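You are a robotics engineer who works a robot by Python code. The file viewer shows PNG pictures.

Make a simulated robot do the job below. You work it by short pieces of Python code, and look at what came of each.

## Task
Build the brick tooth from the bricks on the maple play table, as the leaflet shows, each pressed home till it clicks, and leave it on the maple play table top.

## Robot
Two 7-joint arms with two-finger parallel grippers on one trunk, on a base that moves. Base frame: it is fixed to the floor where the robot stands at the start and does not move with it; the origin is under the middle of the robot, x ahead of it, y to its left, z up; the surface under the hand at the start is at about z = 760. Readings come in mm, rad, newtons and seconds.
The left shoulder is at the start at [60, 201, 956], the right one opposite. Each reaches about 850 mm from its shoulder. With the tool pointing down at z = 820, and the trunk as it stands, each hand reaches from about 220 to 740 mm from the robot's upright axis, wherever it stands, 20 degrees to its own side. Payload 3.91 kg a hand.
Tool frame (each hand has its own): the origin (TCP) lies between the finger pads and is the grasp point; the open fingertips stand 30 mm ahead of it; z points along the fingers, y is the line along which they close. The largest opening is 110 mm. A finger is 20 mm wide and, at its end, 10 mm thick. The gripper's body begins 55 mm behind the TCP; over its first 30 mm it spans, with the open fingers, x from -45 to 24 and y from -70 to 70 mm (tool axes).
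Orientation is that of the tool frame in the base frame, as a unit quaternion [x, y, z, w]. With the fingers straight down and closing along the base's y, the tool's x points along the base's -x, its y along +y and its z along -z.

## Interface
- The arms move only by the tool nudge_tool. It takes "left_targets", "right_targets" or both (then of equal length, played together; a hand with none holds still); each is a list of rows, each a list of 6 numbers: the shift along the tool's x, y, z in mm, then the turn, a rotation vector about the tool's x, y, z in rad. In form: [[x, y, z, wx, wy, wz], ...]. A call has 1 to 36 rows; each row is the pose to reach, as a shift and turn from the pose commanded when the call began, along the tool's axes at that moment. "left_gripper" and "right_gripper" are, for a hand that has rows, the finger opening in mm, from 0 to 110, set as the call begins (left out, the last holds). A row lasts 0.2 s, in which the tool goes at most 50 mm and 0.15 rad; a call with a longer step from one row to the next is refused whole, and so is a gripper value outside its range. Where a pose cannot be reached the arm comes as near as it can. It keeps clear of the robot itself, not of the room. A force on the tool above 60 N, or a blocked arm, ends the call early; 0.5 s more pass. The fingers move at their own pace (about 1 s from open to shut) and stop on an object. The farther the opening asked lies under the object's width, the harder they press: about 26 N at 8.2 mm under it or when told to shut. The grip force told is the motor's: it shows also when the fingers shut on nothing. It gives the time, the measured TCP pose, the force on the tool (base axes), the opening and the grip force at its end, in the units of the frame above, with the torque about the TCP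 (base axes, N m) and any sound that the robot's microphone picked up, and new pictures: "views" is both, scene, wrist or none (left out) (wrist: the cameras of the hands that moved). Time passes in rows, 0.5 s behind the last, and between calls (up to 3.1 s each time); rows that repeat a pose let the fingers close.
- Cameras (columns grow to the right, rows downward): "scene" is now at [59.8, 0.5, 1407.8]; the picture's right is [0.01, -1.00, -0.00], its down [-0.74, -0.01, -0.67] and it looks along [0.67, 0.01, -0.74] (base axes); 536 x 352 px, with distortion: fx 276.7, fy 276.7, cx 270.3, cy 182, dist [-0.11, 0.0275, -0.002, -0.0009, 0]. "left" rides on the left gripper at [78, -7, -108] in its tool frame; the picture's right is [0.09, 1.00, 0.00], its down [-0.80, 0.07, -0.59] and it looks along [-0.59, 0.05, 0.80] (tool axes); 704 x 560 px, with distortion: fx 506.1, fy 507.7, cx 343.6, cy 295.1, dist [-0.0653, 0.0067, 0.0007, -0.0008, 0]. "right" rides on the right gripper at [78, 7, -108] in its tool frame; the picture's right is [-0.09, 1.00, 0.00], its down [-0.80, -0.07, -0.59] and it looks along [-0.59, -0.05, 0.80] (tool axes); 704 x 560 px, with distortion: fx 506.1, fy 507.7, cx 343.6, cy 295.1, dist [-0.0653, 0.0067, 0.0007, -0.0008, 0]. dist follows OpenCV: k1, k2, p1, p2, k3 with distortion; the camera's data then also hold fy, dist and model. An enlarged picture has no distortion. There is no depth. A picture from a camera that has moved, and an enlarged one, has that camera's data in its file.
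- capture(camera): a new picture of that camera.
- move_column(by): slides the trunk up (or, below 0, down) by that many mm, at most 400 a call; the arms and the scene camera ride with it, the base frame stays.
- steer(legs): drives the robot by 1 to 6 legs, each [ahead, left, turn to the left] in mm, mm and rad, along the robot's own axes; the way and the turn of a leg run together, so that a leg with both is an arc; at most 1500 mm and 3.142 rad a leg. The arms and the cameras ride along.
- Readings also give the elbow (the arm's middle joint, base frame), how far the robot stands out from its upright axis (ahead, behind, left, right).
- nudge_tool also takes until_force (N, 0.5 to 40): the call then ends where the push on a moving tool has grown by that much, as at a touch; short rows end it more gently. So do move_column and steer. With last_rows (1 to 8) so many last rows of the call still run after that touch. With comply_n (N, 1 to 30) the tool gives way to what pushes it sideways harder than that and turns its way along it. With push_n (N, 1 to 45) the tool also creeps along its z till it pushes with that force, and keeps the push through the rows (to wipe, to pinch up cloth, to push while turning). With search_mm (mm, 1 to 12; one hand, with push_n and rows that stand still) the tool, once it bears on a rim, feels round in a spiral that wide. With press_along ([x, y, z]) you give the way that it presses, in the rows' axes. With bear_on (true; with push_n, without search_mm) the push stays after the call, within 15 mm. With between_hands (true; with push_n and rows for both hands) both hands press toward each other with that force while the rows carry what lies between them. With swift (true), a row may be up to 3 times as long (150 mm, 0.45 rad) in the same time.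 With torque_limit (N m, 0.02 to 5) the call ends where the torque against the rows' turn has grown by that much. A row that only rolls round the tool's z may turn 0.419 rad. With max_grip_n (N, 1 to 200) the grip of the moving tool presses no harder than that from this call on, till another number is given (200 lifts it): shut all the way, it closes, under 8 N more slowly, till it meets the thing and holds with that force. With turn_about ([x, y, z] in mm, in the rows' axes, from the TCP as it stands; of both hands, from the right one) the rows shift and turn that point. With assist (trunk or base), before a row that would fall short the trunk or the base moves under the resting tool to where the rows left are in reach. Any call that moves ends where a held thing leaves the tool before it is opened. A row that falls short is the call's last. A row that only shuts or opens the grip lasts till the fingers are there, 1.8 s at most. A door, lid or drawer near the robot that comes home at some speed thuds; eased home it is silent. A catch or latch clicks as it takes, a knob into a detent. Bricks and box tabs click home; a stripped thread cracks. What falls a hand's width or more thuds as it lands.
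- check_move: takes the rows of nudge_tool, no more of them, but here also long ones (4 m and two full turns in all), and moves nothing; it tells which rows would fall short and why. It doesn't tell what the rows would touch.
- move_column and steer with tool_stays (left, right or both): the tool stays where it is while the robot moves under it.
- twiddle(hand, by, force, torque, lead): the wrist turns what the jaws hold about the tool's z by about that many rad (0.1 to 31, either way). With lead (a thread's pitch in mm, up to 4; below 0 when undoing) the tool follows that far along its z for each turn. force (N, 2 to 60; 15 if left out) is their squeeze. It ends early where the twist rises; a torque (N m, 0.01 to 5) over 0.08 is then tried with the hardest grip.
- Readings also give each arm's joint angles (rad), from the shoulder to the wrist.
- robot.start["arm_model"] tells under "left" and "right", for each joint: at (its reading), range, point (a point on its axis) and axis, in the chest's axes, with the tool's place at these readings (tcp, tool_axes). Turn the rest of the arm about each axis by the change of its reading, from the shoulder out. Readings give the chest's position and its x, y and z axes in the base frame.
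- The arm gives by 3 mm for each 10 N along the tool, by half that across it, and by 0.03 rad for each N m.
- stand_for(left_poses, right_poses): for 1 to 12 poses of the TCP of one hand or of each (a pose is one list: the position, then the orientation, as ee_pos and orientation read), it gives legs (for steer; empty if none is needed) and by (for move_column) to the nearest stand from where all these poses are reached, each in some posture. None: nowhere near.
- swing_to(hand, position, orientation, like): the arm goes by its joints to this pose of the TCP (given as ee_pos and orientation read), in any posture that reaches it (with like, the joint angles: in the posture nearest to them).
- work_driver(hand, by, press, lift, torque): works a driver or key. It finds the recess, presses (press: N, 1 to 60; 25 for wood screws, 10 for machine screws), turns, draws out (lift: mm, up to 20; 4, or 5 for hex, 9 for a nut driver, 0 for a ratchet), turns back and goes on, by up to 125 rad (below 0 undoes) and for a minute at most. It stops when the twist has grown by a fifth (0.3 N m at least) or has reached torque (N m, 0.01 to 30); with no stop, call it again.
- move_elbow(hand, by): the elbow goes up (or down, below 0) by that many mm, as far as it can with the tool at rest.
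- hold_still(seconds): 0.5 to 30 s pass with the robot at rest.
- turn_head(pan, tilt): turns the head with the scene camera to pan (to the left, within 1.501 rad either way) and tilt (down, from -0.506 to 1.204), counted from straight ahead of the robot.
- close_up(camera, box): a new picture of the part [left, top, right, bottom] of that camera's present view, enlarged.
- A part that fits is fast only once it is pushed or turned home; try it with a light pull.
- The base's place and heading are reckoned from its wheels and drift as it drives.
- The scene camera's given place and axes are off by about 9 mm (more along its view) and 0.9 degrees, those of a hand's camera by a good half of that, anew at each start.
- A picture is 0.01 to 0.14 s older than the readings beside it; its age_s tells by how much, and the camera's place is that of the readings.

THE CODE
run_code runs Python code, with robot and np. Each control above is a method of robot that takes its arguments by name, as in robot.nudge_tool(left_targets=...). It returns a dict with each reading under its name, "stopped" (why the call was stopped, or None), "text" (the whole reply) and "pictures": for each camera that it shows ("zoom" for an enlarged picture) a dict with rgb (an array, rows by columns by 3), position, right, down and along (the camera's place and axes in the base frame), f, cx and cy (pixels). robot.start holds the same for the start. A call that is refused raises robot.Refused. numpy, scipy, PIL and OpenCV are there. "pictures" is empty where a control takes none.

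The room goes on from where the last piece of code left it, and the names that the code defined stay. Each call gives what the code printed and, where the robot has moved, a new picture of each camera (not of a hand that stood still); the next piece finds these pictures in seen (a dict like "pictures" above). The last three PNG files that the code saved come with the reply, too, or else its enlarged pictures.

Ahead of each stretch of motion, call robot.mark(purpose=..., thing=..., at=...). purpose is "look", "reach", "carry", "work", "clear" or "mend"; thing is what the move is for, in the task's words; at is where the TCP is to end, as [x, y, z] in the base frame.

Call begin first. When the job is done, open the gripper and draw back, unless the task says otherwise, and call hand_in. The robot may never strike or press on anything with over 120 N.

Request:
begin()

```text
The code runs in /workdir/runs/start0.
time_s: 0.0
left_ee_pos: [429.9, 118.5, 1053.6]
left_orientation: [0.0, 1.0, 0.0, 0.0]
left_force: [0.3, -0.9, 0.0]
left_wrist_torque: [0.02, 0.04, -0.01]
left_gripper_width: 110.1
left_gripper_force: 0.1
left_joint angles: [-0.468, 0.314, -0.014, 1.466, -0.309, 1.522, 0.496]
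left_elbow: [154.8, 267.8, 1274.0]
right_ee_pos: [441.6, -196.5, 1005.9]
right_orientation: [0.0, 1.0, 0.0, -0.001]
right_force: [-0.1, 0.1, 0.7]
right_wrist_torque: [0.01, 0.01, 0.02]
right_gripper_width: 109.9
right_gripper_force: 0.1
right_joint angles: [-0.117, 0.274, 0.152, 1.583, -0.384, 1.398, 0.354]
right_elbow: [150.9, -304.3, 1265.8]
trunk travel left (down, up): [-400.0, 190.0]
robot x, y, heading: [4.7, -1.4, 0.001]
stands out: [489.0, 287.0, 340.0, 374.0]
chest position: [2.1, -0.7, 955.0]
chest axes: [[1.0, 0.0, -0.0016], [0.0, 1.0, 0.0002], [0.0016, -0.0002, 1.0]]
head pan, tilt: [0.009, 0.836]
at 0 s; pictures: scene, right, left
```

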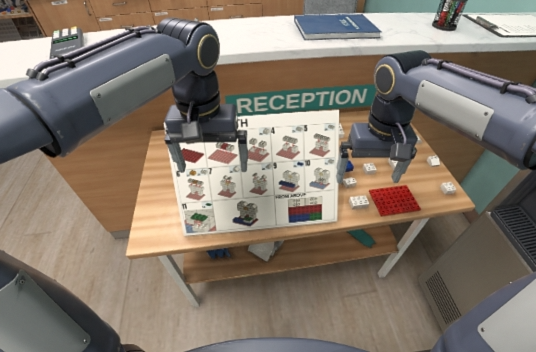

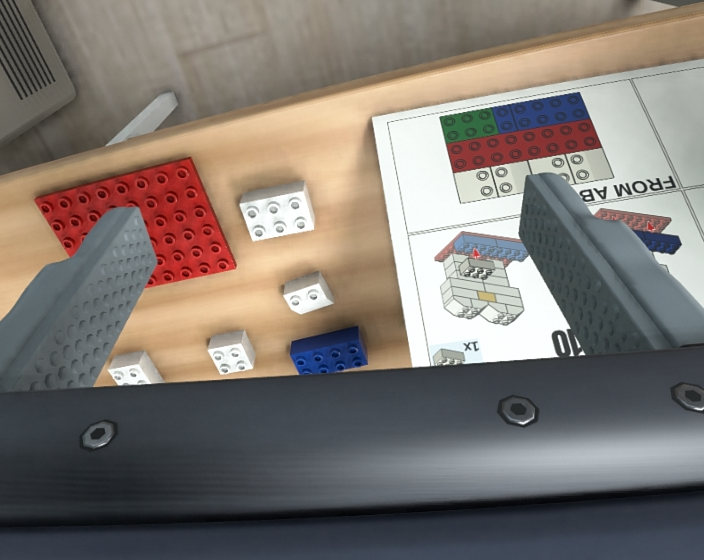

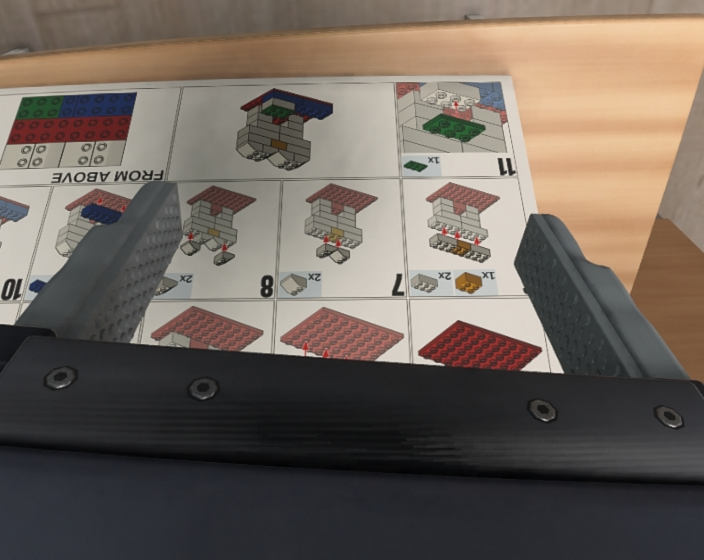

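```python
from PIL import Image
import cv2, json
print(robot.start.keys())
print(robot.start['text'])
print(robot.start['arm_model'])
for k,v in robot.start['pictures'].items():
    print(k,{a:b for a,b in v.items() if a!='rgb'})
r=robot.close_up(camera='scene',box=[165,105,350,240])
print(r['text'])
z=r['pictures']['zoom']; print(z['rgb'].shape,{a:b for a,b in z.items() if a!='rgb'})
Image.fromarray(z['rgb']).save('a.png')
r=robot.close_up(camera='scene',box=[320,110,480,240])
Image.fromarray(r['pictures']['zoom']['rgb']).save('b.png')
```

```text
dict_keys(['stopped', 'text', 'time_s', 'left_ee_pos', 'left_orientation', 'left_force', 'left_wrist_torque', 'left_gripper_width', 'left_gripper_force', 'left_joint angles', 'left_elbow', 'right_ee_pos', 'right_orientation', 'right_force', 'right_wrist_torque', 'right_gripper_width', 'right_gripper_force', 'right_joint angles', 'right_elbow', 'trunk travel left (down, up)', 'robot x, y, heading', 'stands out', 'chest position', 'chest axes', 'head pan, tilt', 'pictures', 'arm_model'])
time_s: 0.0
left_ee_pos: [429.9, 118.5, 1053.6]
left_orientation: [0.0, 1.0, 0.0, 0.0]
left_force: [0.3, -0.9, 0.0]
left_wrist_torque: [0.02, 0.04, -0.01]
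left_gripper_width: 110.1
left_gripper_force: 0.1
left_joint angles: [-0.468, 0.314, -0.014, 1.466, -0.309, 1.522, 0.496]
left_elbow: [154.8, 267.8, 1274.0]
right_ee_pos: [441.6, -196.5, 1005.9]
right_orientation: [0.0, 1.0, 0.0, -0.001]
right_force: [-0.1, 0.1, 0.7]
right_wrist_torque: [0.01, 0.01, 0.02]
right_gripper_width: 109.9
right_gripper_force: 0.1
right_joint angles: [-0.117, 0.274, 0.152, 1.583, -0.384, 1.398, 0.354]
right_elbow: [150.9, -304.3, 1265.8]
trunk travel left (down, up): [-400.0, 190.0]
robot x, y, heading: [4.7, -1.4, 0.001]
stands out: [489.0, 287.0, 340.0, 374.0]
chest position: [2.1, -0.7, 955.0]
chest axes: [[1.0, 0.0, -0.0016], [0.0, 1.0, 0.0002], [0.0016, -0.0002, 1.0]]
head pan, tilt: [0.009, 0.836]
{'left': {'at': [-0.46827, 0.31468, -0.01344, 1.46573, -0.30962, 1.52175, 0.4955], 'range': [[-2.25147, 2.25147], [-1.46608, 2.05949], [-2.56563, 2.56563], [0.03491, 2.6529], [-2.86234, 2.86234], [-2.00713, 2.00713], [-3.00197, 3.00197]], 'point': [[58.7, 146.4, -150.9], [58.4, 201.6, 0.3], [86.3, 221.4, 95.8], [151.3, 267.5, 318.5], [239.0, 220.1, 313.9], [425.5, 119.3, 303.9], [425.7, 119.3, 233.9]], 'axis': [[-0.0015, 0.3431, 0.9393], [0.4519, 0.8382, -0.3054], [-0.2747, -0.195, -0.9416], [0.4404, 0.8449, -0.3035], [-0.8788, 0.4749, 0.0468], [0.4754, 0.8797, 0.001], [-0.0025, 0.0002, 1.0]], 'slides': [False, False, False, False, False, False, False], 'tcp': [426.0, 119.3, 98.9], 'tool_axes': [[-1.0, -0.0001, -0.0025], [-0.0001, 1.0, -0.0002], [0.0025, -0.0002, -1.0]]}, 'right': {'at': [-0.11781, 0.27384, 0.15202, 1.58249, -0.38397, 1.39749, 0.35413], 'range': [[-2.25147, 2.25147], [-1.46608, 2.05949], [-2.56563, 2.56563], [0.03491, 2.6529], [-2.86234, 2.86234], [-2.00713, 2.00713], [-3.00197, 3.00197]], 'point': [[58.7, -146.1, -150.8], [58.4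, -201.2, 0.4], [85.5, -231.7, 93.2], [148.7, -302.7, 309.9], [241.0, -268.6, 292.9], [437.1, -196.1, 256.7], [437.3, -196.1, 186.7]], 'axis': [[0.0015, 0.3427, -0.9395], [-0.1181, 0.9329, 0.3402], [0.2671, -0.3001, 0.9158], [-0.2616, 0.892, 0.3686], [0.9243, 0.3415, -0.1704], [-0.3467, 0.938, -0.0006], [0.0022, 0.0002, -1.0]], 'slides': [False, False, False, False, False, False, False], 'tcp': [437.6, -196.1, 51.7], 'tool_axes': [[-1.0, 0.0002, -0.0022], [0.0002, 1.0, 0.0002], [0.0022, 0.0002, -1.0]]}}
scene {'position': array([5.9800e+01, 5.0000e-01, 1.4078e+03]), 'right': array([ 7.9e-03, -1.0e+00, -2.0e-04]), 'down': array([-0.7426, -0.0057, -0.6698]), 'along': array([ 0.6697,  0.0054, -0.7426]), 'f': 276.7, 'cx': 270.3, 'cy': 182.0, 'fy': 276.7, 'dist': array([-0.11  ,  0.0275, -0.002 , -0.0009,  0.    ]), 'model': 'radial', 'age_s': 0.021}
right {'position': array([ 362.1, -189.8, 1114.2]), 'right': array([ 0.0881,  0.9961, -0.001 ]), 'down': array([ 0.8013, -0.0703,  0.5941]), 'along': array([ 0.5917, -0.0531, -0.8044]), 'f': 506.1, 'cx': 343.6, 'cy': 295.1, 'fy': 507.7, 'dist': array([-0.0653,  0.0067,  0.0007, -0.0008,  0.    ]), 'model': 'radial', 'age_s': 0.037}
left {'position': array([ 350.7,  111. , 1161. ]), 'right': array([-0.0891,  0.996 ,  0.0011]), 'down': array([0.8008, 0.0709, 0.5947]), 'along': array([ 0.5923,  0.0538, -0.804 ]), 'f': 506.1, 'cx': 343.6, 'cy': 295.1, 'fy': 507.7, 'dist': array([-0.0653,  0.0067,  0.0007, -0.0008,  0.    ]), 'model': 'radial', 'age_s': 0.028}
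2.54 times; it has an f, cx and cy of its own
(351, 536, 3) {'position': array([5.9800e+01, 5.0000e-01, 1.4078e+03]), 'right': array([ 7.9e-03, -1.0e+00, -2.0e-04]), 'down': array([-0.7426, -0.0057, -0.6698]), 'along': array([ 0.6697,  0.0054, -0.7426]), 'f': 703.7, 'cx': 301.6, 'cy': 199.9, 'age_s': 0.021}
at 0 s; pictures: a.png, b.png
```

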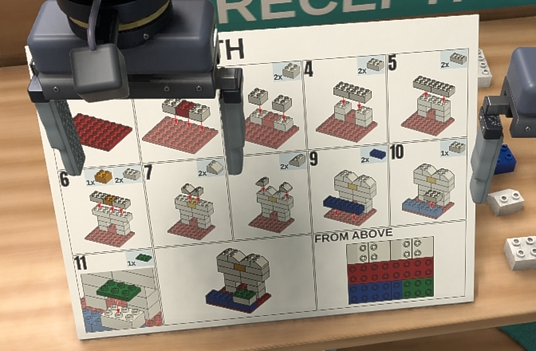

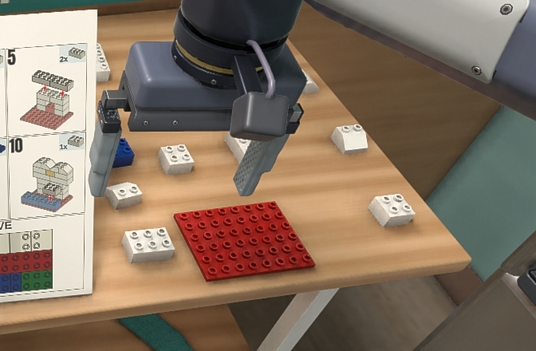

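```python
def zoom(cam,box,name=None,rot=False,scale=1):
    r=robot.close_up(camera=cam,box=box)
    z=r['pictures']['zoom']
    im=Image.fromarray(z['rgb'])
    if rot: im=im.rotate(180)
    if scale!=1: im=im.resize((int(im.width*scale),int(im.height*scale)),Image.LANCZOS)
    if name: im.save(name)
    return z
zoom('scene',[205,120,295,175],'a.png',scale=2)
zoom('scene',[260,115,345,170],'b.png',scale=2)
zoom('scene',[260,155,345,210],'c.png',scale=2)
```

```text
at 0 s; pictures: a.png, b.png, c.png
```

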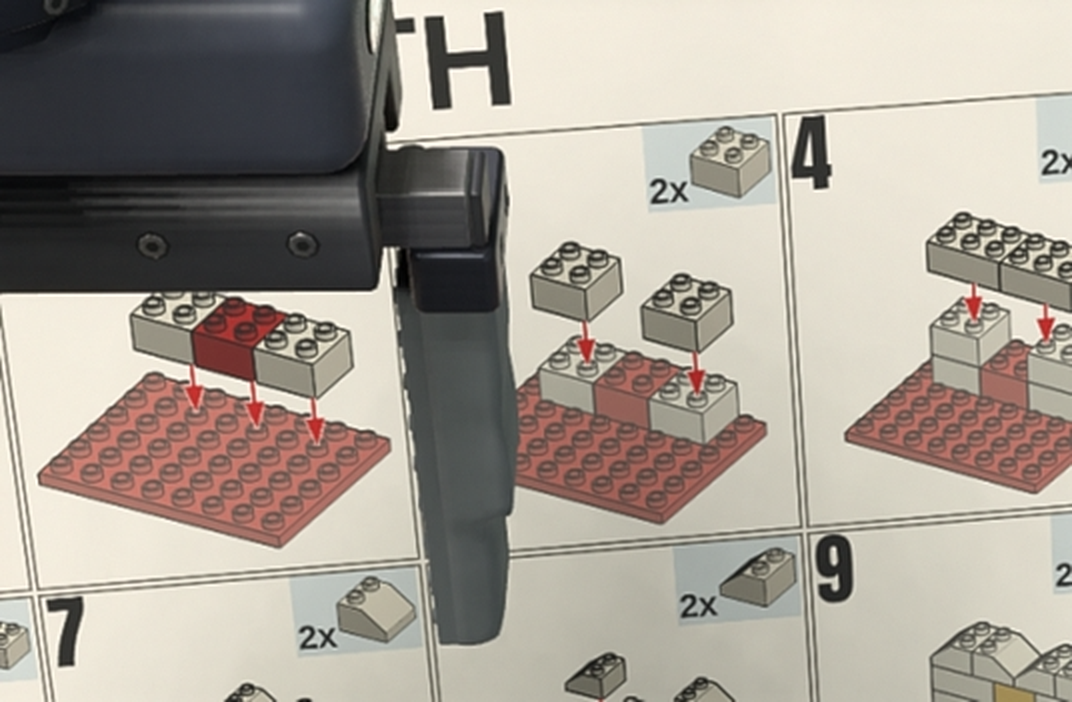

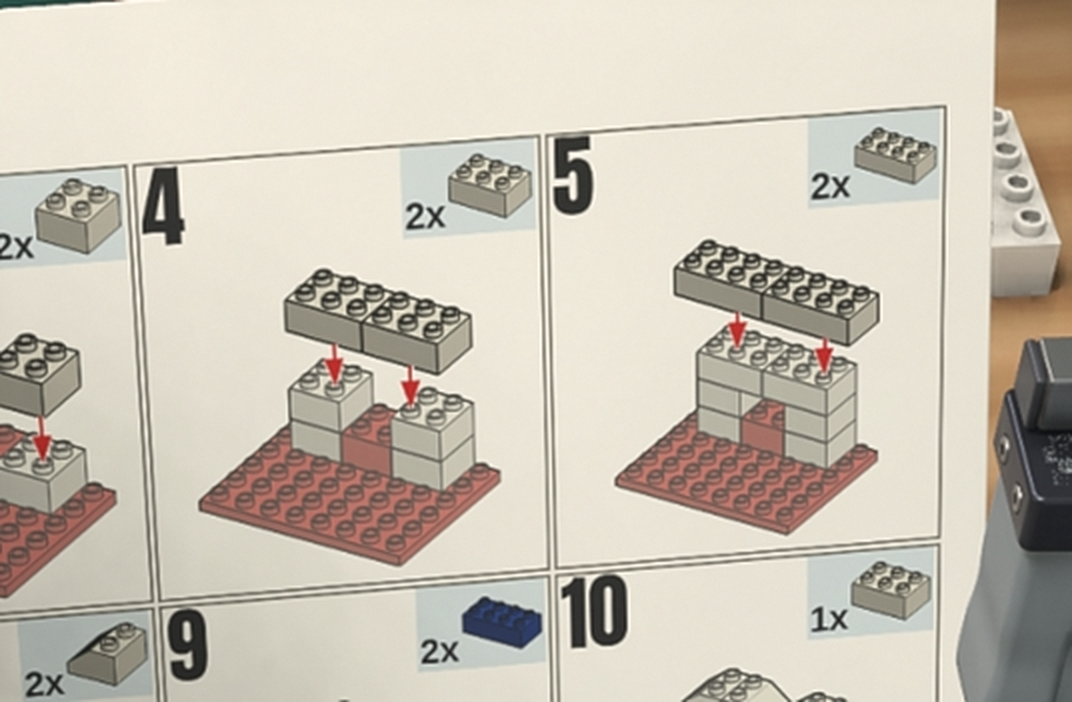

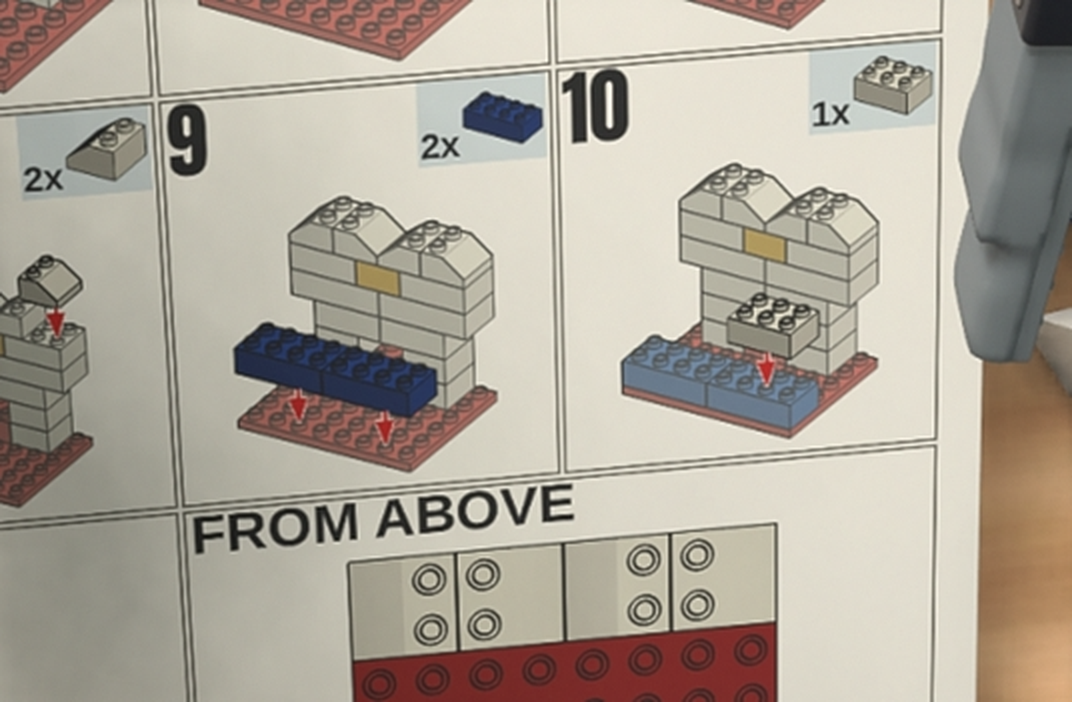

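```python
zoom('left',[270,170,540,310],'a.png',rot=True,scale=1.6)
zoom('left',[170,70,530,190],'b.png',rot=True,scale=1.6)
zoom('left',[20,170,290,310],'c.png',rot=True,scale=1.6)
```

```text
at 0 s; pictures: a.png, b.png, c.png
```

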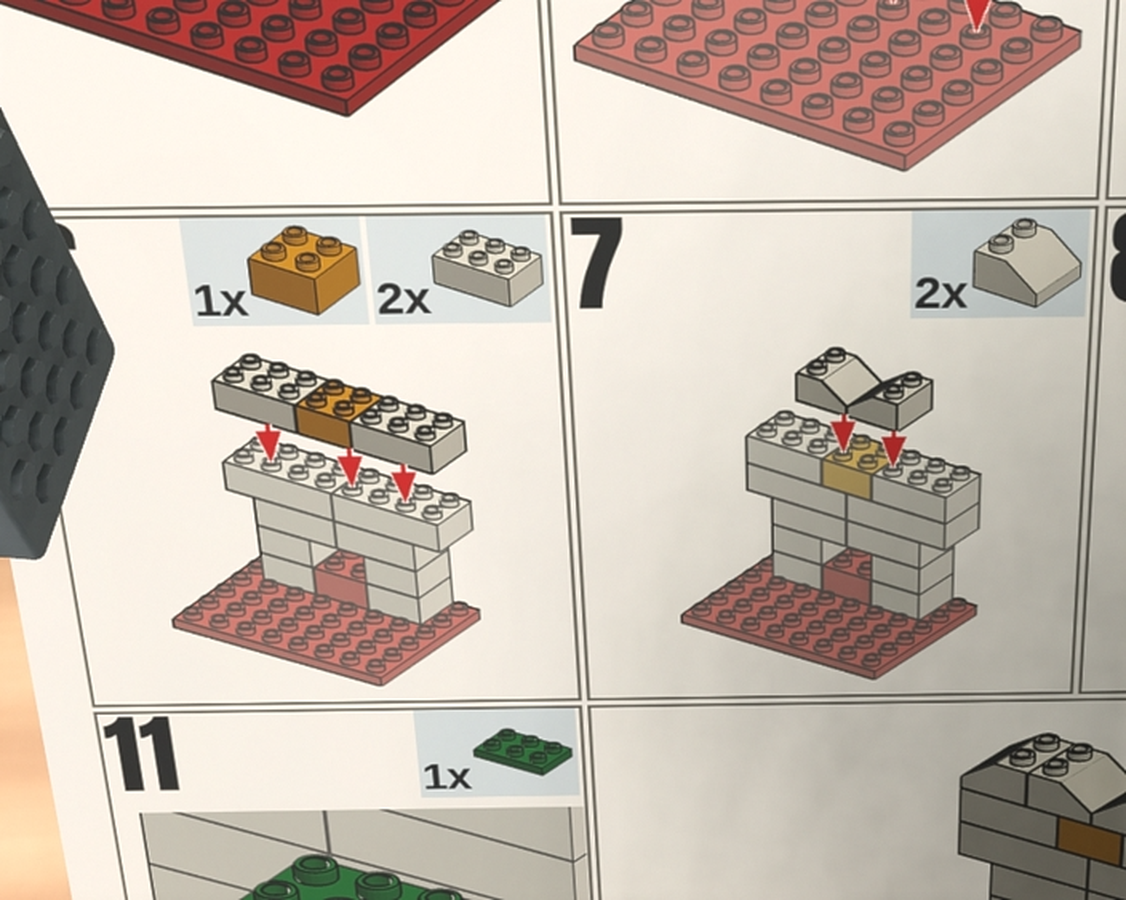

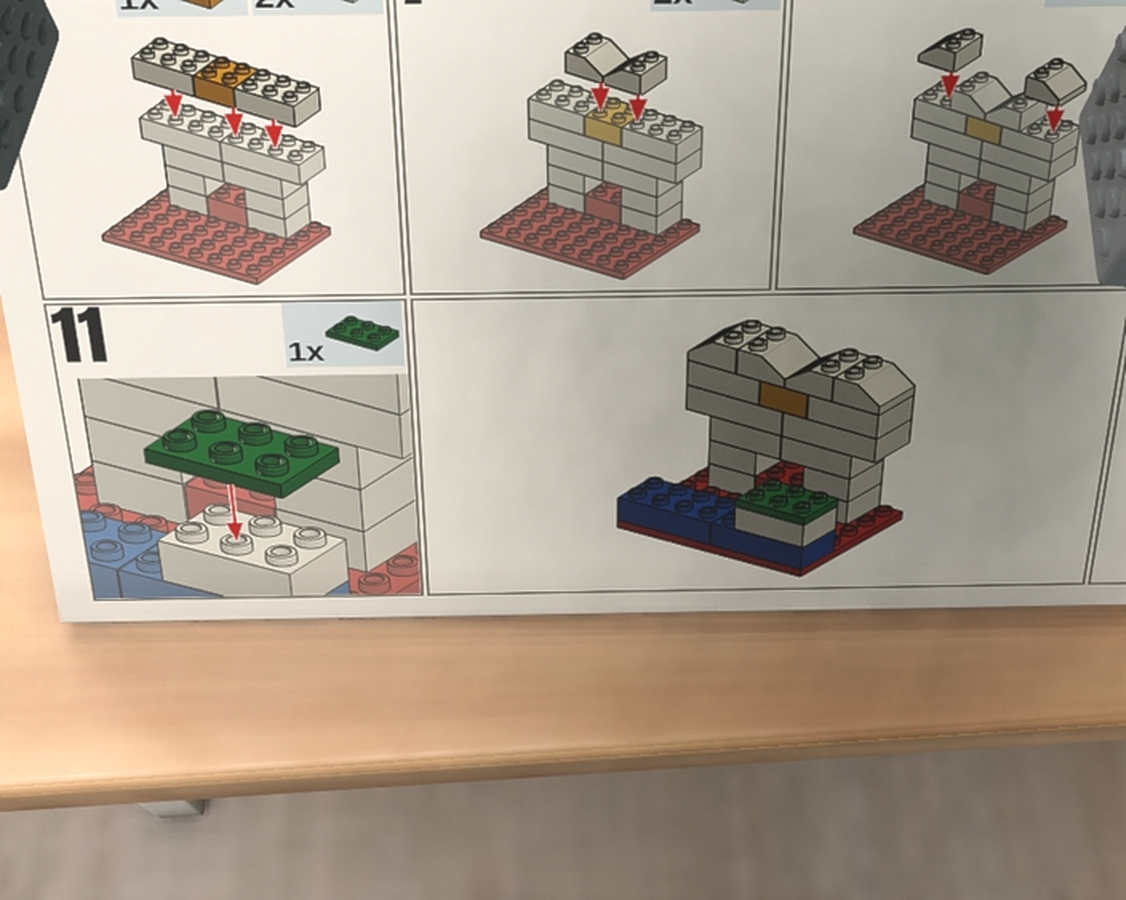

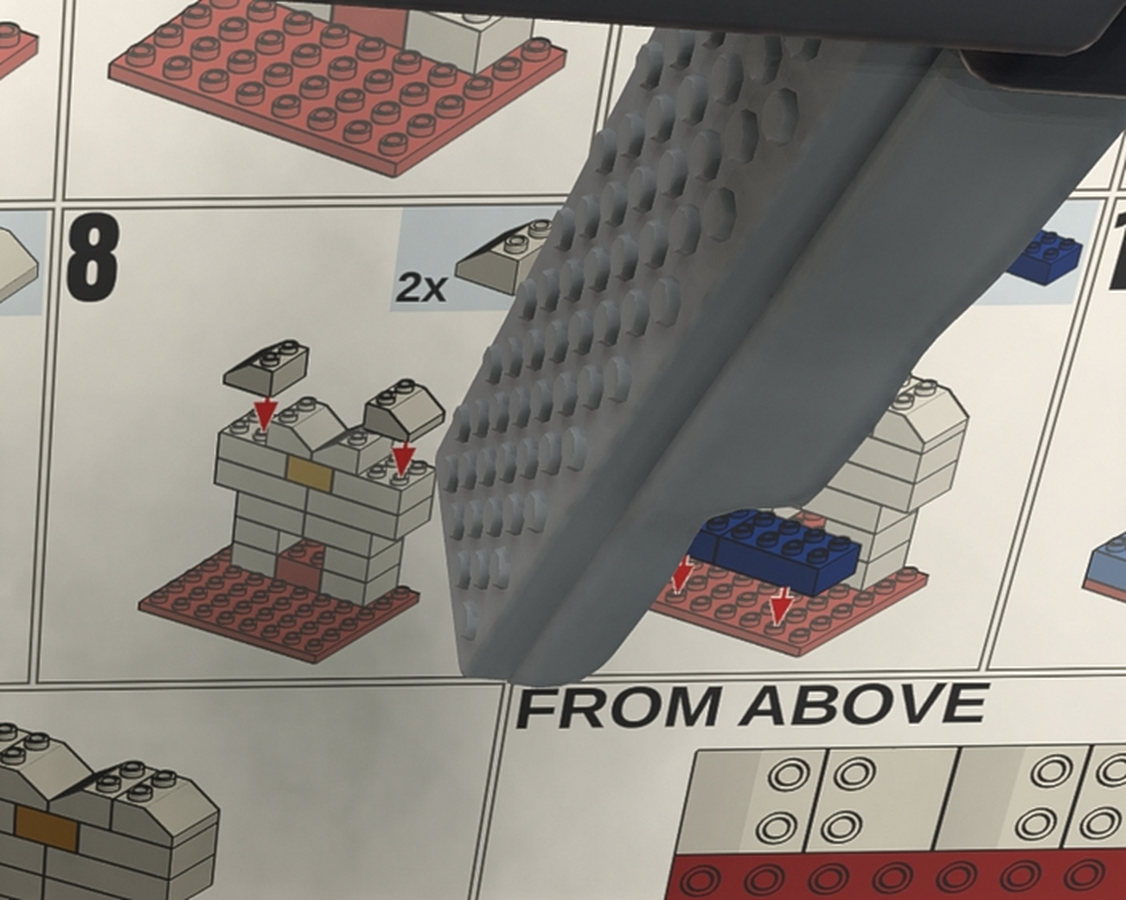

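```python
zoom('right',[420,70,640,220],'a.png',rot=True,scale=1.4)
zoom('right',[20,140,400,400],'b.png',rot=True,scale=1.5)
zoom('scene',[170,120,260,180],'c.png',scale=2)
```

```text
at 0 s; pictures: a.png, b.png, c.png
```

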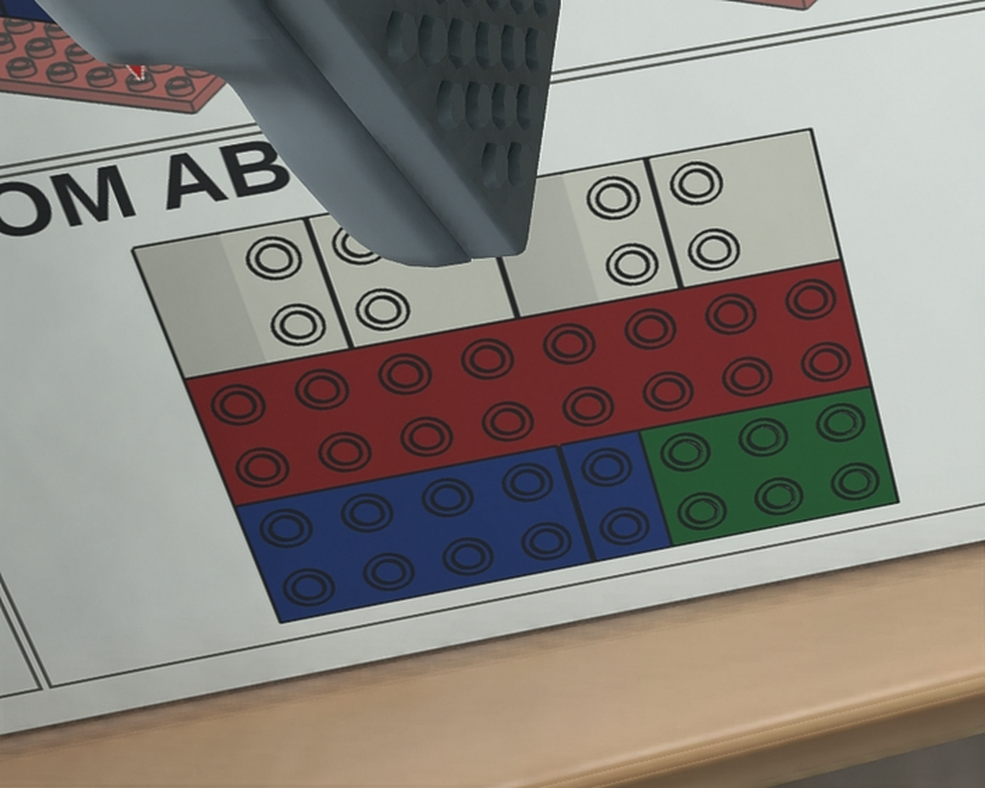

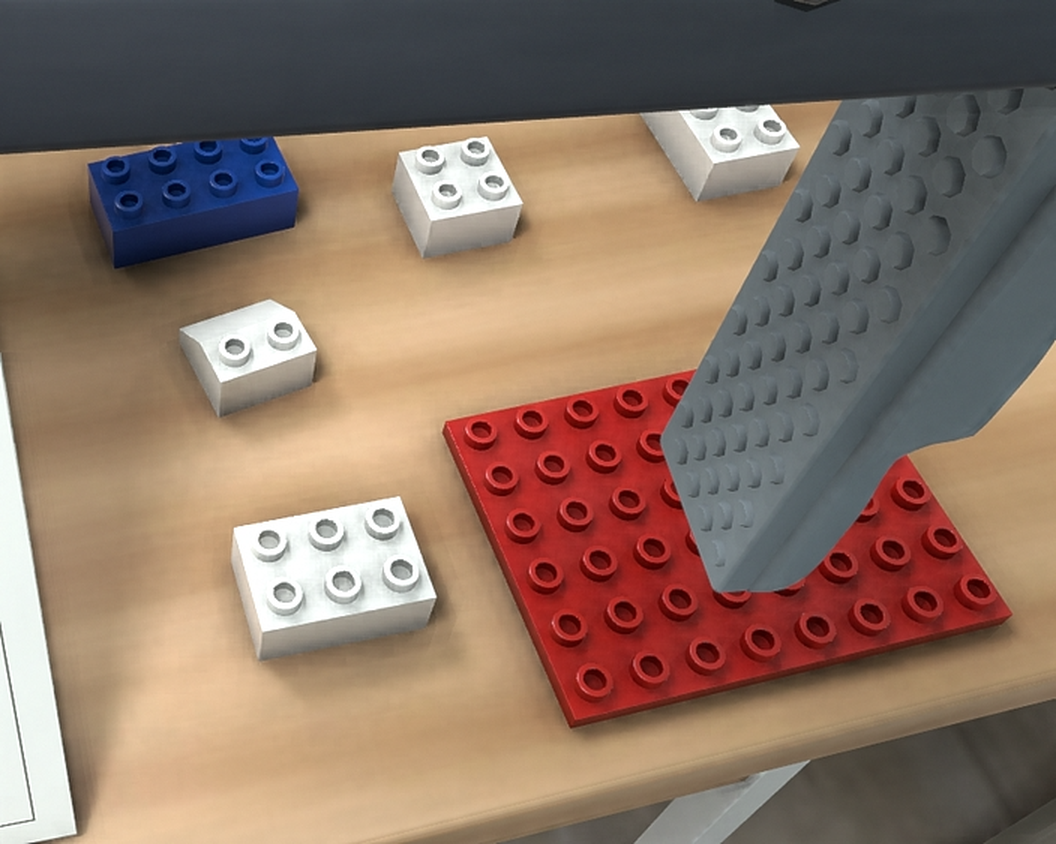

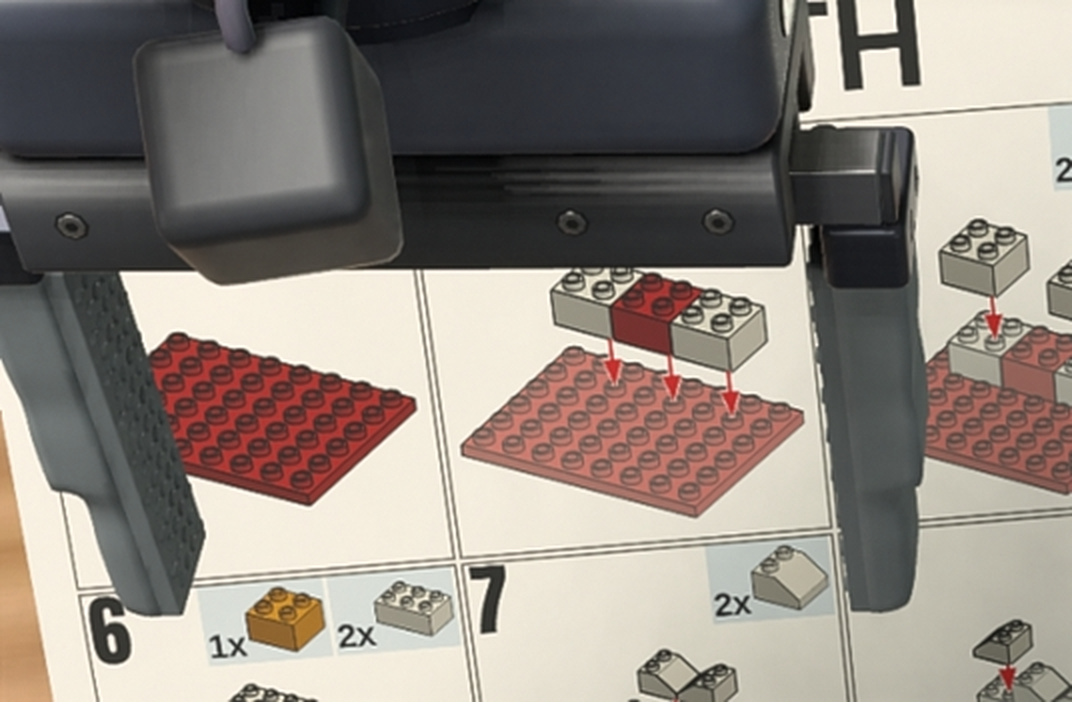

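```python
from scipy.spatial.transform import Rotation as Rot
from scipy.optimize import least_squares
def camK(c):
    return np.array([[c['f'],0,c['cx']],[0,c.get('fy',c['f']),c['cy']],[0,0,1.]]), np.array(c.get('dist',np.zeros(5)),float)
def camR(c):
    R=np.array([c['right'],c['down'],c['along']],float).T
    u,s,vt=np.linalg.svd(R); return u@vt
def ray(c,px):
    K,d=camK(c)
    p=cv2.undistortPointsIter(np.array(px,float).reshape(-1,1,2),K,d,None,None,(3,50,1e-9)).reshape(-1,2)
    v=np.c_[p,np.ones(len(p))]@camR(c).T
    return v/np.linalg.norm(v,axis=1)[:,None]
def onz(c,px,z):
    v=ray(c,px); o=np.array(c['position'],float)
    return o+v*((z-o[2])/v[:,2])[:,None]
def proj(c,P):
    K,d=camK(c)
    Q=(np.array(P,float).reshape(-1,3)-np.array(c['position']))@camR(c)
    return cv2.projectPoints(Q,np.zeros(3),np.zeros(3),K,d)[0].reshape(-1,2)
def tri(cs,pxs):
    A=np.zeros((3,3));b=np.zeros(3)
    for c,p in zip(cs,pxs):
        v=ray(c,p)[0];M=np.eye(3)-np.outer(v,v);A+=M;b+=M@np.array(c['position'])
    X=np.linalg.solve(A,b)
    return X,[np.round(proj(c,X)[0]-p,1) for c,p in zip(cs,pxs)]
np.set_printoptions(precision=2,suppress=True,linewidth=150)
S0=robot.start['pictures']
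sc,rc,lc=S0['scene'],S0['right'],S0['left']
print('leaf BR',tri([sc,rc],[(339,221),(372,116)]))
print('leaf BL',tri([sc,lc],[(184,236),(511,76)]))
print('plate',onz(rc,[(191,157),(35,199),(236,267)],765))
print('plate sc',onz(sc,[(380,215),(421,209),(368,190),(407,185)],765))
print('table',onz(sc,[(127,256),(474,205),(152,131),(420,115)],760))
print('leaf top',onz(sc,[(339,110),(339,221),(184,236)],760))
zoom('scene',[330,100,430,166],'a.png',scale=2)
zoom('scene',[110,90,250,270],'b.png',scale=2)
zoom('scene',[380,120,480,220],'c.png',scale=2)
```

```text
leaf BR (array([ 458.1 , -177.76,  812.19]), [array([1.5, 1.2]), array([6.4, 5.2])])
leaf BL (array([421.73, 228.25, 799.2 ]), [array([-1.8, -0.2]), array([-6.6, -0.7])])
plate [[ 486.42 -311.52  765.  ]
 [ 506.65 -441.51  765.  ]
 [ 582.51 -298.9   765.  ]]
plate sc [[ 513.8  -311.36  765.  ]
 [ 534.34 -443.14  765.  ]
 [ 608.24 -297.22  765.  ]
 [ 629.4  -430.23  765.  ]]
table [[ 379.72  377.85  760.  ]
 [ 551.43 -627.62  760.  ]
 [ 906.45  466.34  760.  ]
 [1029.7  -625.95  760.  ]]
leaf top [[1052.26 -279.69  760.  ]
 [ 497.17 -189.84  760.  ]
 [ 444.51  237.89  760.  ]]
at 0 s; pictures: a.png, b.png, c.png
```

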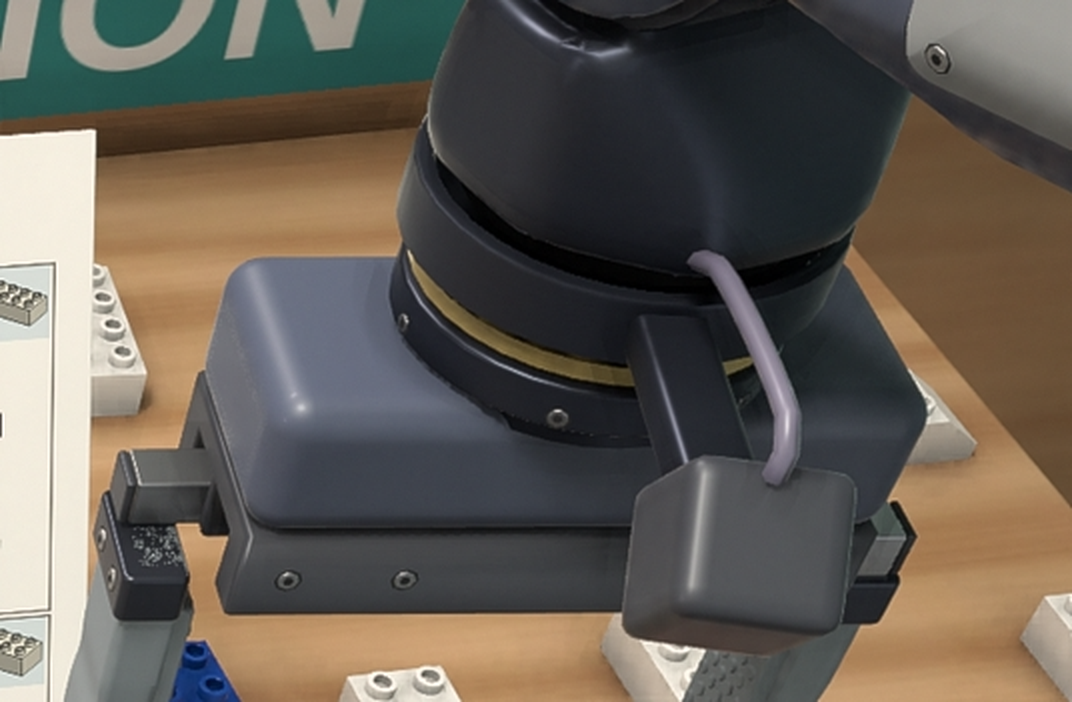

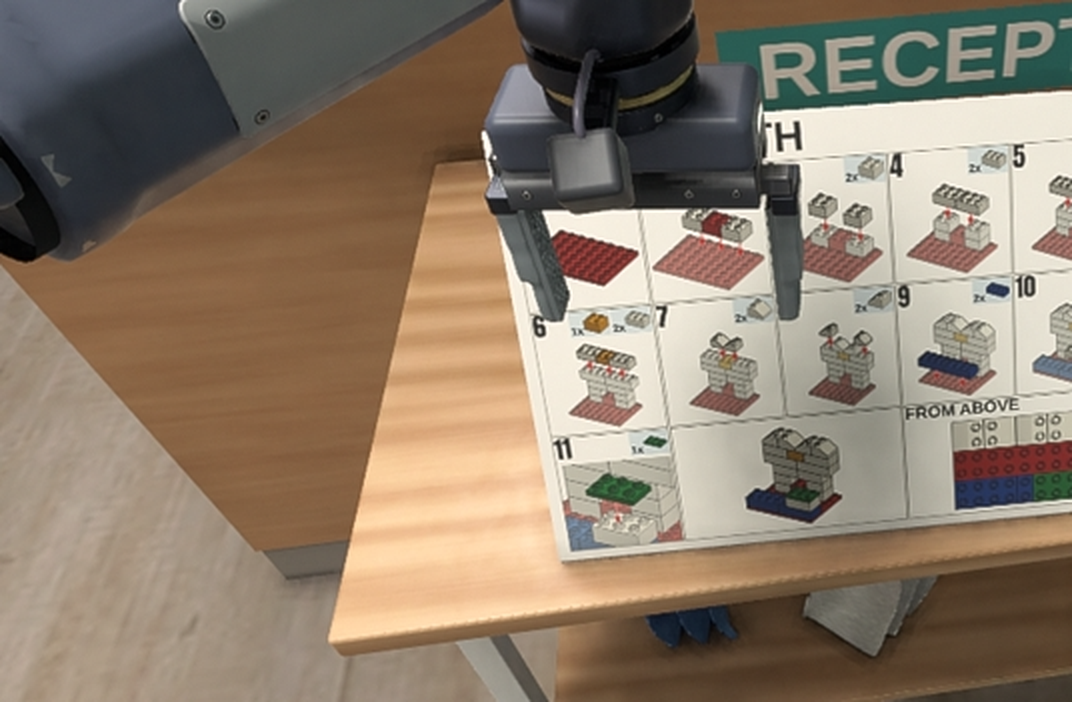

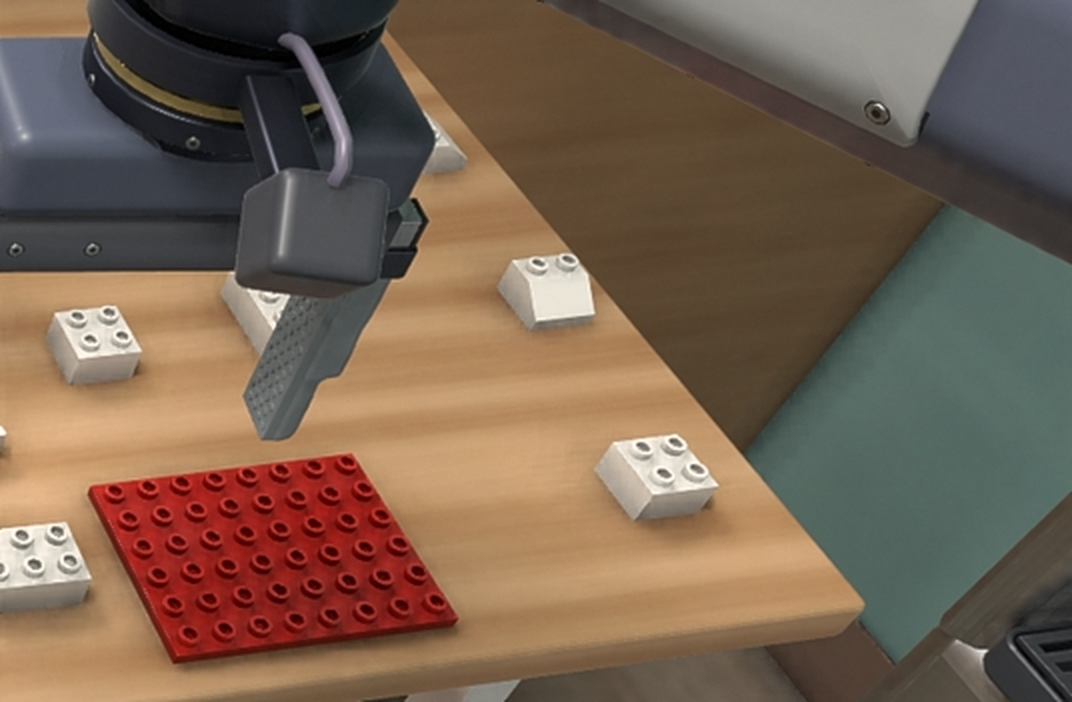

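```python
print(onz(sc,[(421,290),(445,331),(380,278),(197,305),(114,238)],0))
robot.mark(purpose='look',thing='room at the maple play table',at=[441.6,-196.5,1005.9])
r=robot.turn_head(pan=-0.55,tilt=0.95)
print(r['text'])
sc1=r['pictures']['scene']
Image.fromarray(sc1['rgb']).resize((1072,704),Image.LANCZOS).save('a.png')
```

```text
[[ 568.47 -788.74    0.  ]
 [ 360.09 -845.03    0.  ]
 [ 641.44 -581.73    0.  ]
 [ 497.77  370.22    0.  ]
 [ 869.15  942.16    0.  ]]
time_s: 1.4
left_ee_pos: [430.0, 118.3, 1054.0]
left_orientation: [0.0, 1.0, 0.0, -0.001]
left_force: [0.2, -0.1, -0.8]
left_wrist_torque: [-0.02, -0.02, -0.01]
left_gripper_width: 110.1
left_gripper_force: 0.0
left_joint angles: [-0.468, 0.316, -0.014, 1.464, -0.309, 1.524, 0.496]
left_elbow: [154.5, 268.0, 1272.6]
right_ee_pos: [441.6, -196.7, 1006.2]
right_orientation: [0.0, 1.0, 0.0, -0.001]
right_force: [-0.1, 0.1, -0.3]
right_wrist_torque: [0.0, 0.01, -0.02]
right_gripper_width: 109.9
right_gripper_force: 0.1
right_joint angles: [-0.117, 0.274, 0.152, 1.581, -0.384, 1.4, 0.353]
right_elbow: [150.9, -304.3, 1265.8]
trunk travel left (down, up): [-400.0, 190.0]
robot x, y, heading: [4.7, -1.4, 0.001]
stands out: [489.0, 287.0, 340.0, 374.0]
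chest position: [2.1, -0.7, 955.0]
chest axes: [[1.0, 0.0, -0.0016], [0.0, 1.0, 0.0002], [0.0016, -0.0002, 1.0]]
head pan, tilt: [-0.548, 0.949]
at 1 s; pictures: scene, a.png
```

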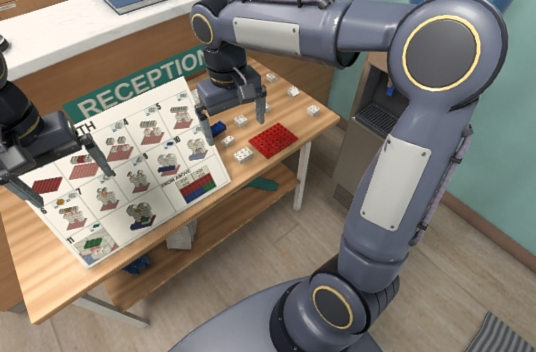

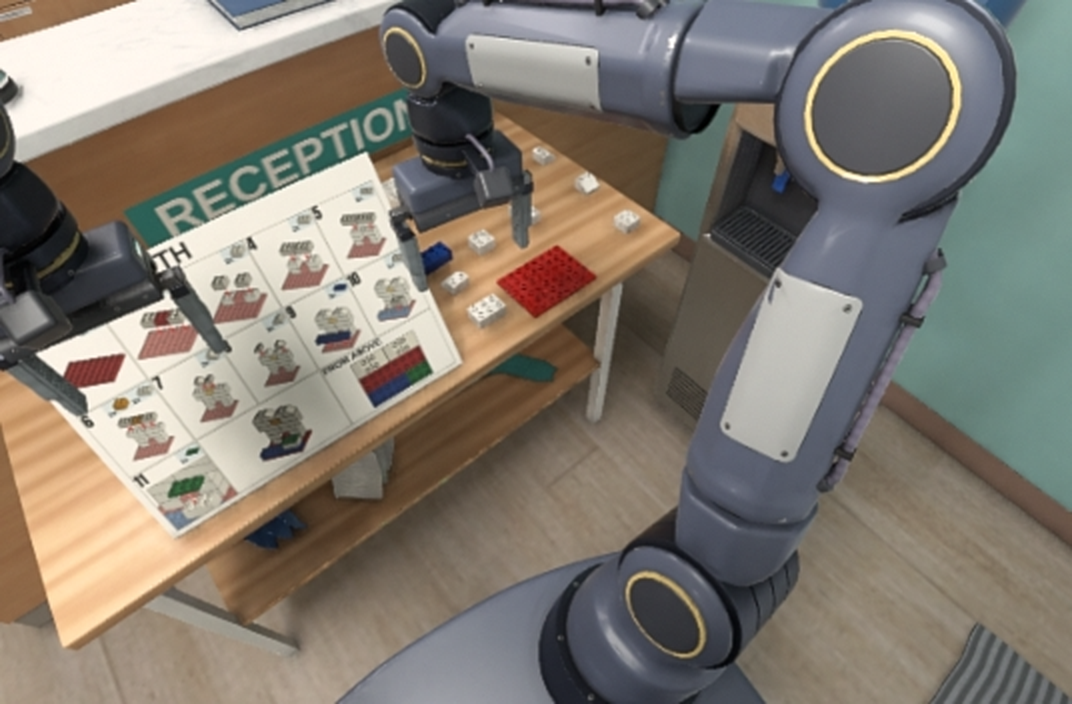

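```python
print(onz(sc,[(420,136),(341,130),(433,160),(448,186),(369,167),(349,181),(359,201),(346,164),(395,162)],785))
print('rc', onz(rc,[(277,217),(308,296),(232,358),(330,361)],785))
print('sc1 table',onz(sc1,[(33,324),(340,118)],760))
print('legs',onz(sc1,[(297,211),(146,326)],0))
print('wall',onz(sc1,[(445,202),(535,272),(345,130)],0))
print('cooler',onz(sc1,[(331,196),(347,213)],0))
for z in (200,250,300,350): print('shelf',z,onz(sc1,[(121,312),(300,182)],z))
print({a:b for a,b in sc1.items() if a!='rgb'})
zoom('scene',[180,40,360,220],'a.png',scale=2)
```

```text
[[ 854.93 -549.57  785.  ]
 [ 882.03 -254.33  785.  ]
 [ 725.63 -548.31  785.  ]
 [ 607.85 -551.55  785.  ]
 [ 688.98 -313.9   785.  ]
 [ 627.29 -236.52  785.  ]
 [ 549.33 -251.77  785.  ]
 [ 701.96 -240.42  785.  ]
 [ 713.64 -408.83  785.  ]]
rc [[ 529.83 -253.62  785.  ]
 [ 602.64 -240.34  785.  ]
 [ 664.93 -317.03  785.  ]
 [ 676.02 -230.1   785.  ]]
sc1 table [[ 371.37  372.77  760.  ]
 [ 535.69 -626.51  760.  ]]
legs [[ 635.97 -587.97    0.  ]
 [ 485.38  369.13    0.  ]]
wall [[  200.35 -1404.08     0.  ]
 [ -382.81 -1483.61     0.  ]
 [ 1006.02 -1269.35     0.  ]]
cooler [[ 613.44 -821.92    0.  ]
 [ 471.56 -828.49    0.  ]]
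shelf 200 [[ 525.92  386.31  200.  ]
 [ 688.47 -624.1   200.  ]]
shelf 250 [[ 505.67  368.43  250.  ]
 [ 661.44 -599.82  250.  ]]
shelf 300 [[ 485.43  350.55  300.  ]
 [ 634.41 -575.54  300.  ]]
shelf 350 [[ 465.18  332.68  350.  ]
 [ 607.39 -551.25  350.  ]]
{'position': array([  40.7,  -42.1, 1398.3]), 'right': array([-0.52, -0.85,  0.  ]), 'down': array([-0.69,  0.42, -0.58]), 'along': array([ 0.5 , -0.3 , -0.81]), 'f': 276.7, 'cx': 270.3, 'cy': 182.0, 'fy': 276.7, 'dist': array([-0.11,  0.03, -0.  , -0.  ,  0.  ]), 'model': 'radial', 'age_s': 0.02}
at 1 s; pictures: a.png
```

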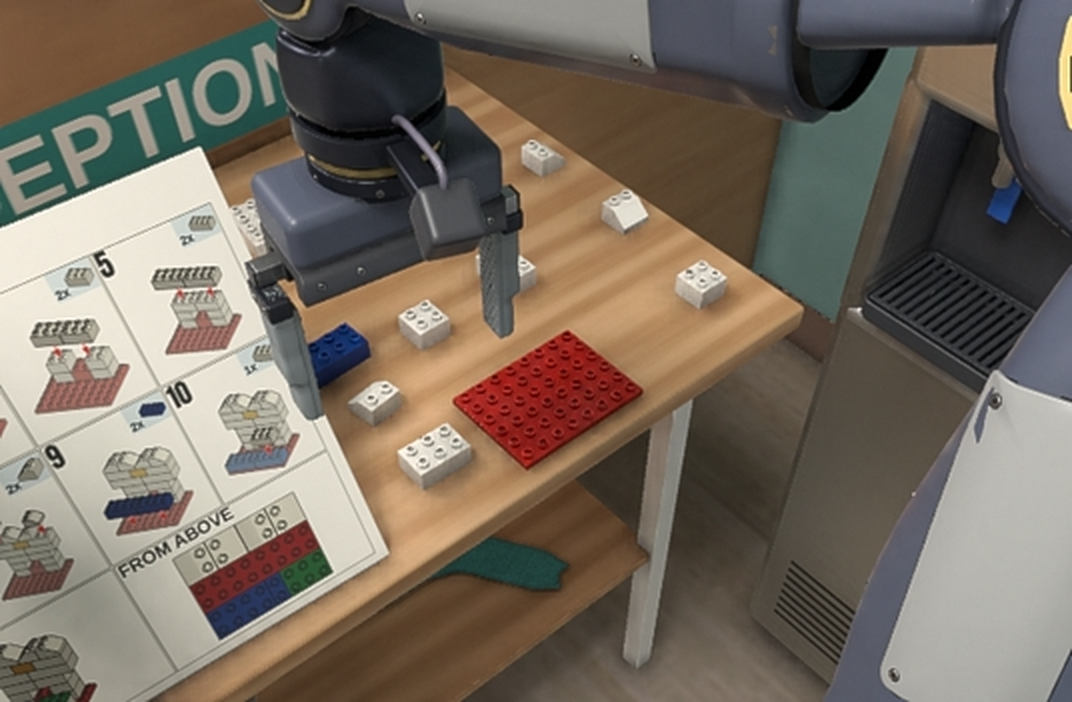

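```python
robot.mark(purpose='reach',thing='bricks on the maple play table',at=[662,-345,1106])
r=robot.move_column(by=100)
print(r['left_ee_pos'],r['right_ee_pos'],r['stopped'])
r=robot.steer(legs=[[177.5,-233.4,0.155]])
print(r['text'])
last=r
```

```text
[431.4, 119.1, 1150.9] [441.6, -196.8, 1105.8] None
time_s: 5.5
left_ee_pos: [603.1, -34.8, 1152.7]
left_orientation: [-0.075, 0.997, 0.0, -0.001]
left_force: [-0.5, -0.6, 0.0]
left_wrist_torque: [-0.01, 0.01, -0.01]
left_gripper_width: 110.1
left_gripper_force: 0.0
left_joint angles: [-0.464, 0.316, -0.007, 1.466, -0.311, 1.524, 0.497]
left_elbow: [308.3, 70.1, 1374.3]
right_ee_pos: [661.5, -345.3, 1105.0]
right_orientation: [-0.075, 0.997, 0.002, -0.001]
right_force: [0.3, 0.6, -0.3]
right_wrist_torque: [0.0, 0.04, 0.0]
right_gripper_width: 109.9
right_gripper_force: 0.1
right_joint angles: [-0.117, 0.276, 0.154, 1.581, -0.384, 1.4, 0.354]
right_elbow: [389.7, -496.6, 1367.7]
trunk travel left (down, up): [-500.0, 90.0]
robot x, y, heading: [196.0, -219.3, 0.147]
stands out: [490.0, 287.0, 340.0, 375.0]
chest position: [198.2, -218.2, 1055.4]
chest axes: [[0.9886, 0.1505, -0.0018], [-0.1505, 0.9886, 0.0003], [0.0019, -0.0001, 1.0]]
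head pan, tilt: [-0.548, 0.949]
at 6 s; pictures: scene, right, left
```

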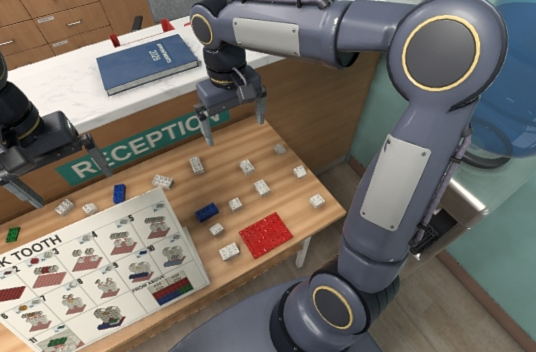

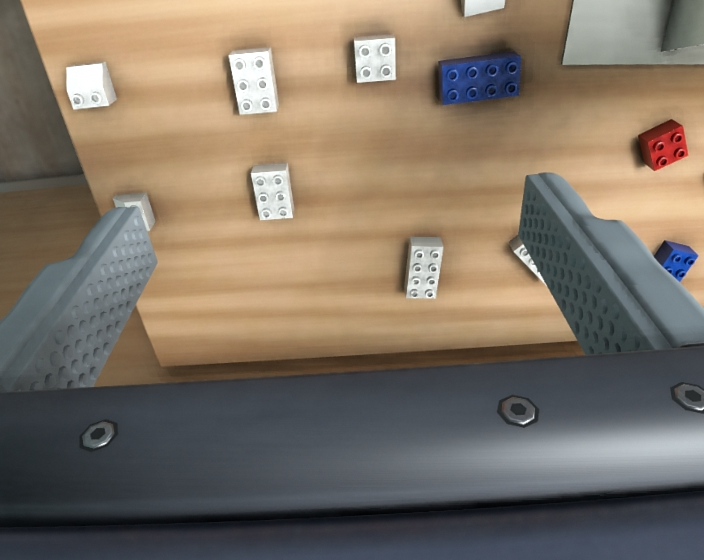

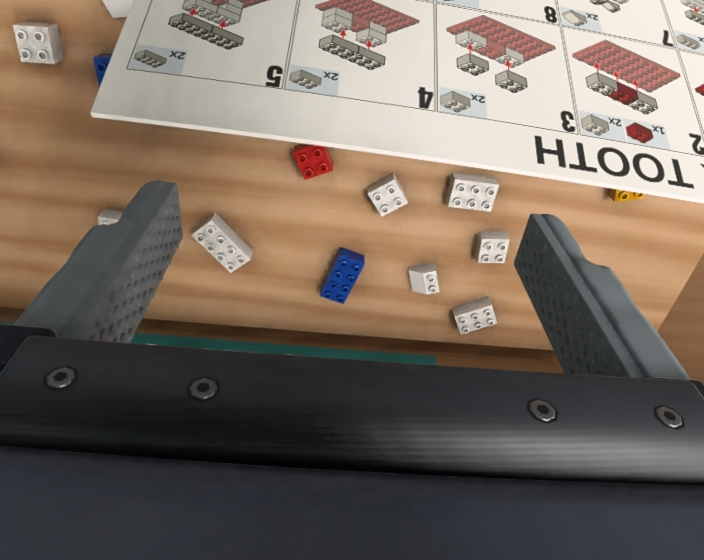

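```python
S2=dict(seen)
sc2,rc2,lc2=S2['scene'],S2['right'],S2['left']
zs1=zoom('scene',[0,160,180,280],'a.png',scale=2)
zs2=zoom('scene',[170,130,350,270],'b.png',scale=2)
zl1=zoom('left',[280,100,680,360],'c.png',scale=1.5)
```

```text
at 6 s; pictures: a.png, b.png, c.png
```

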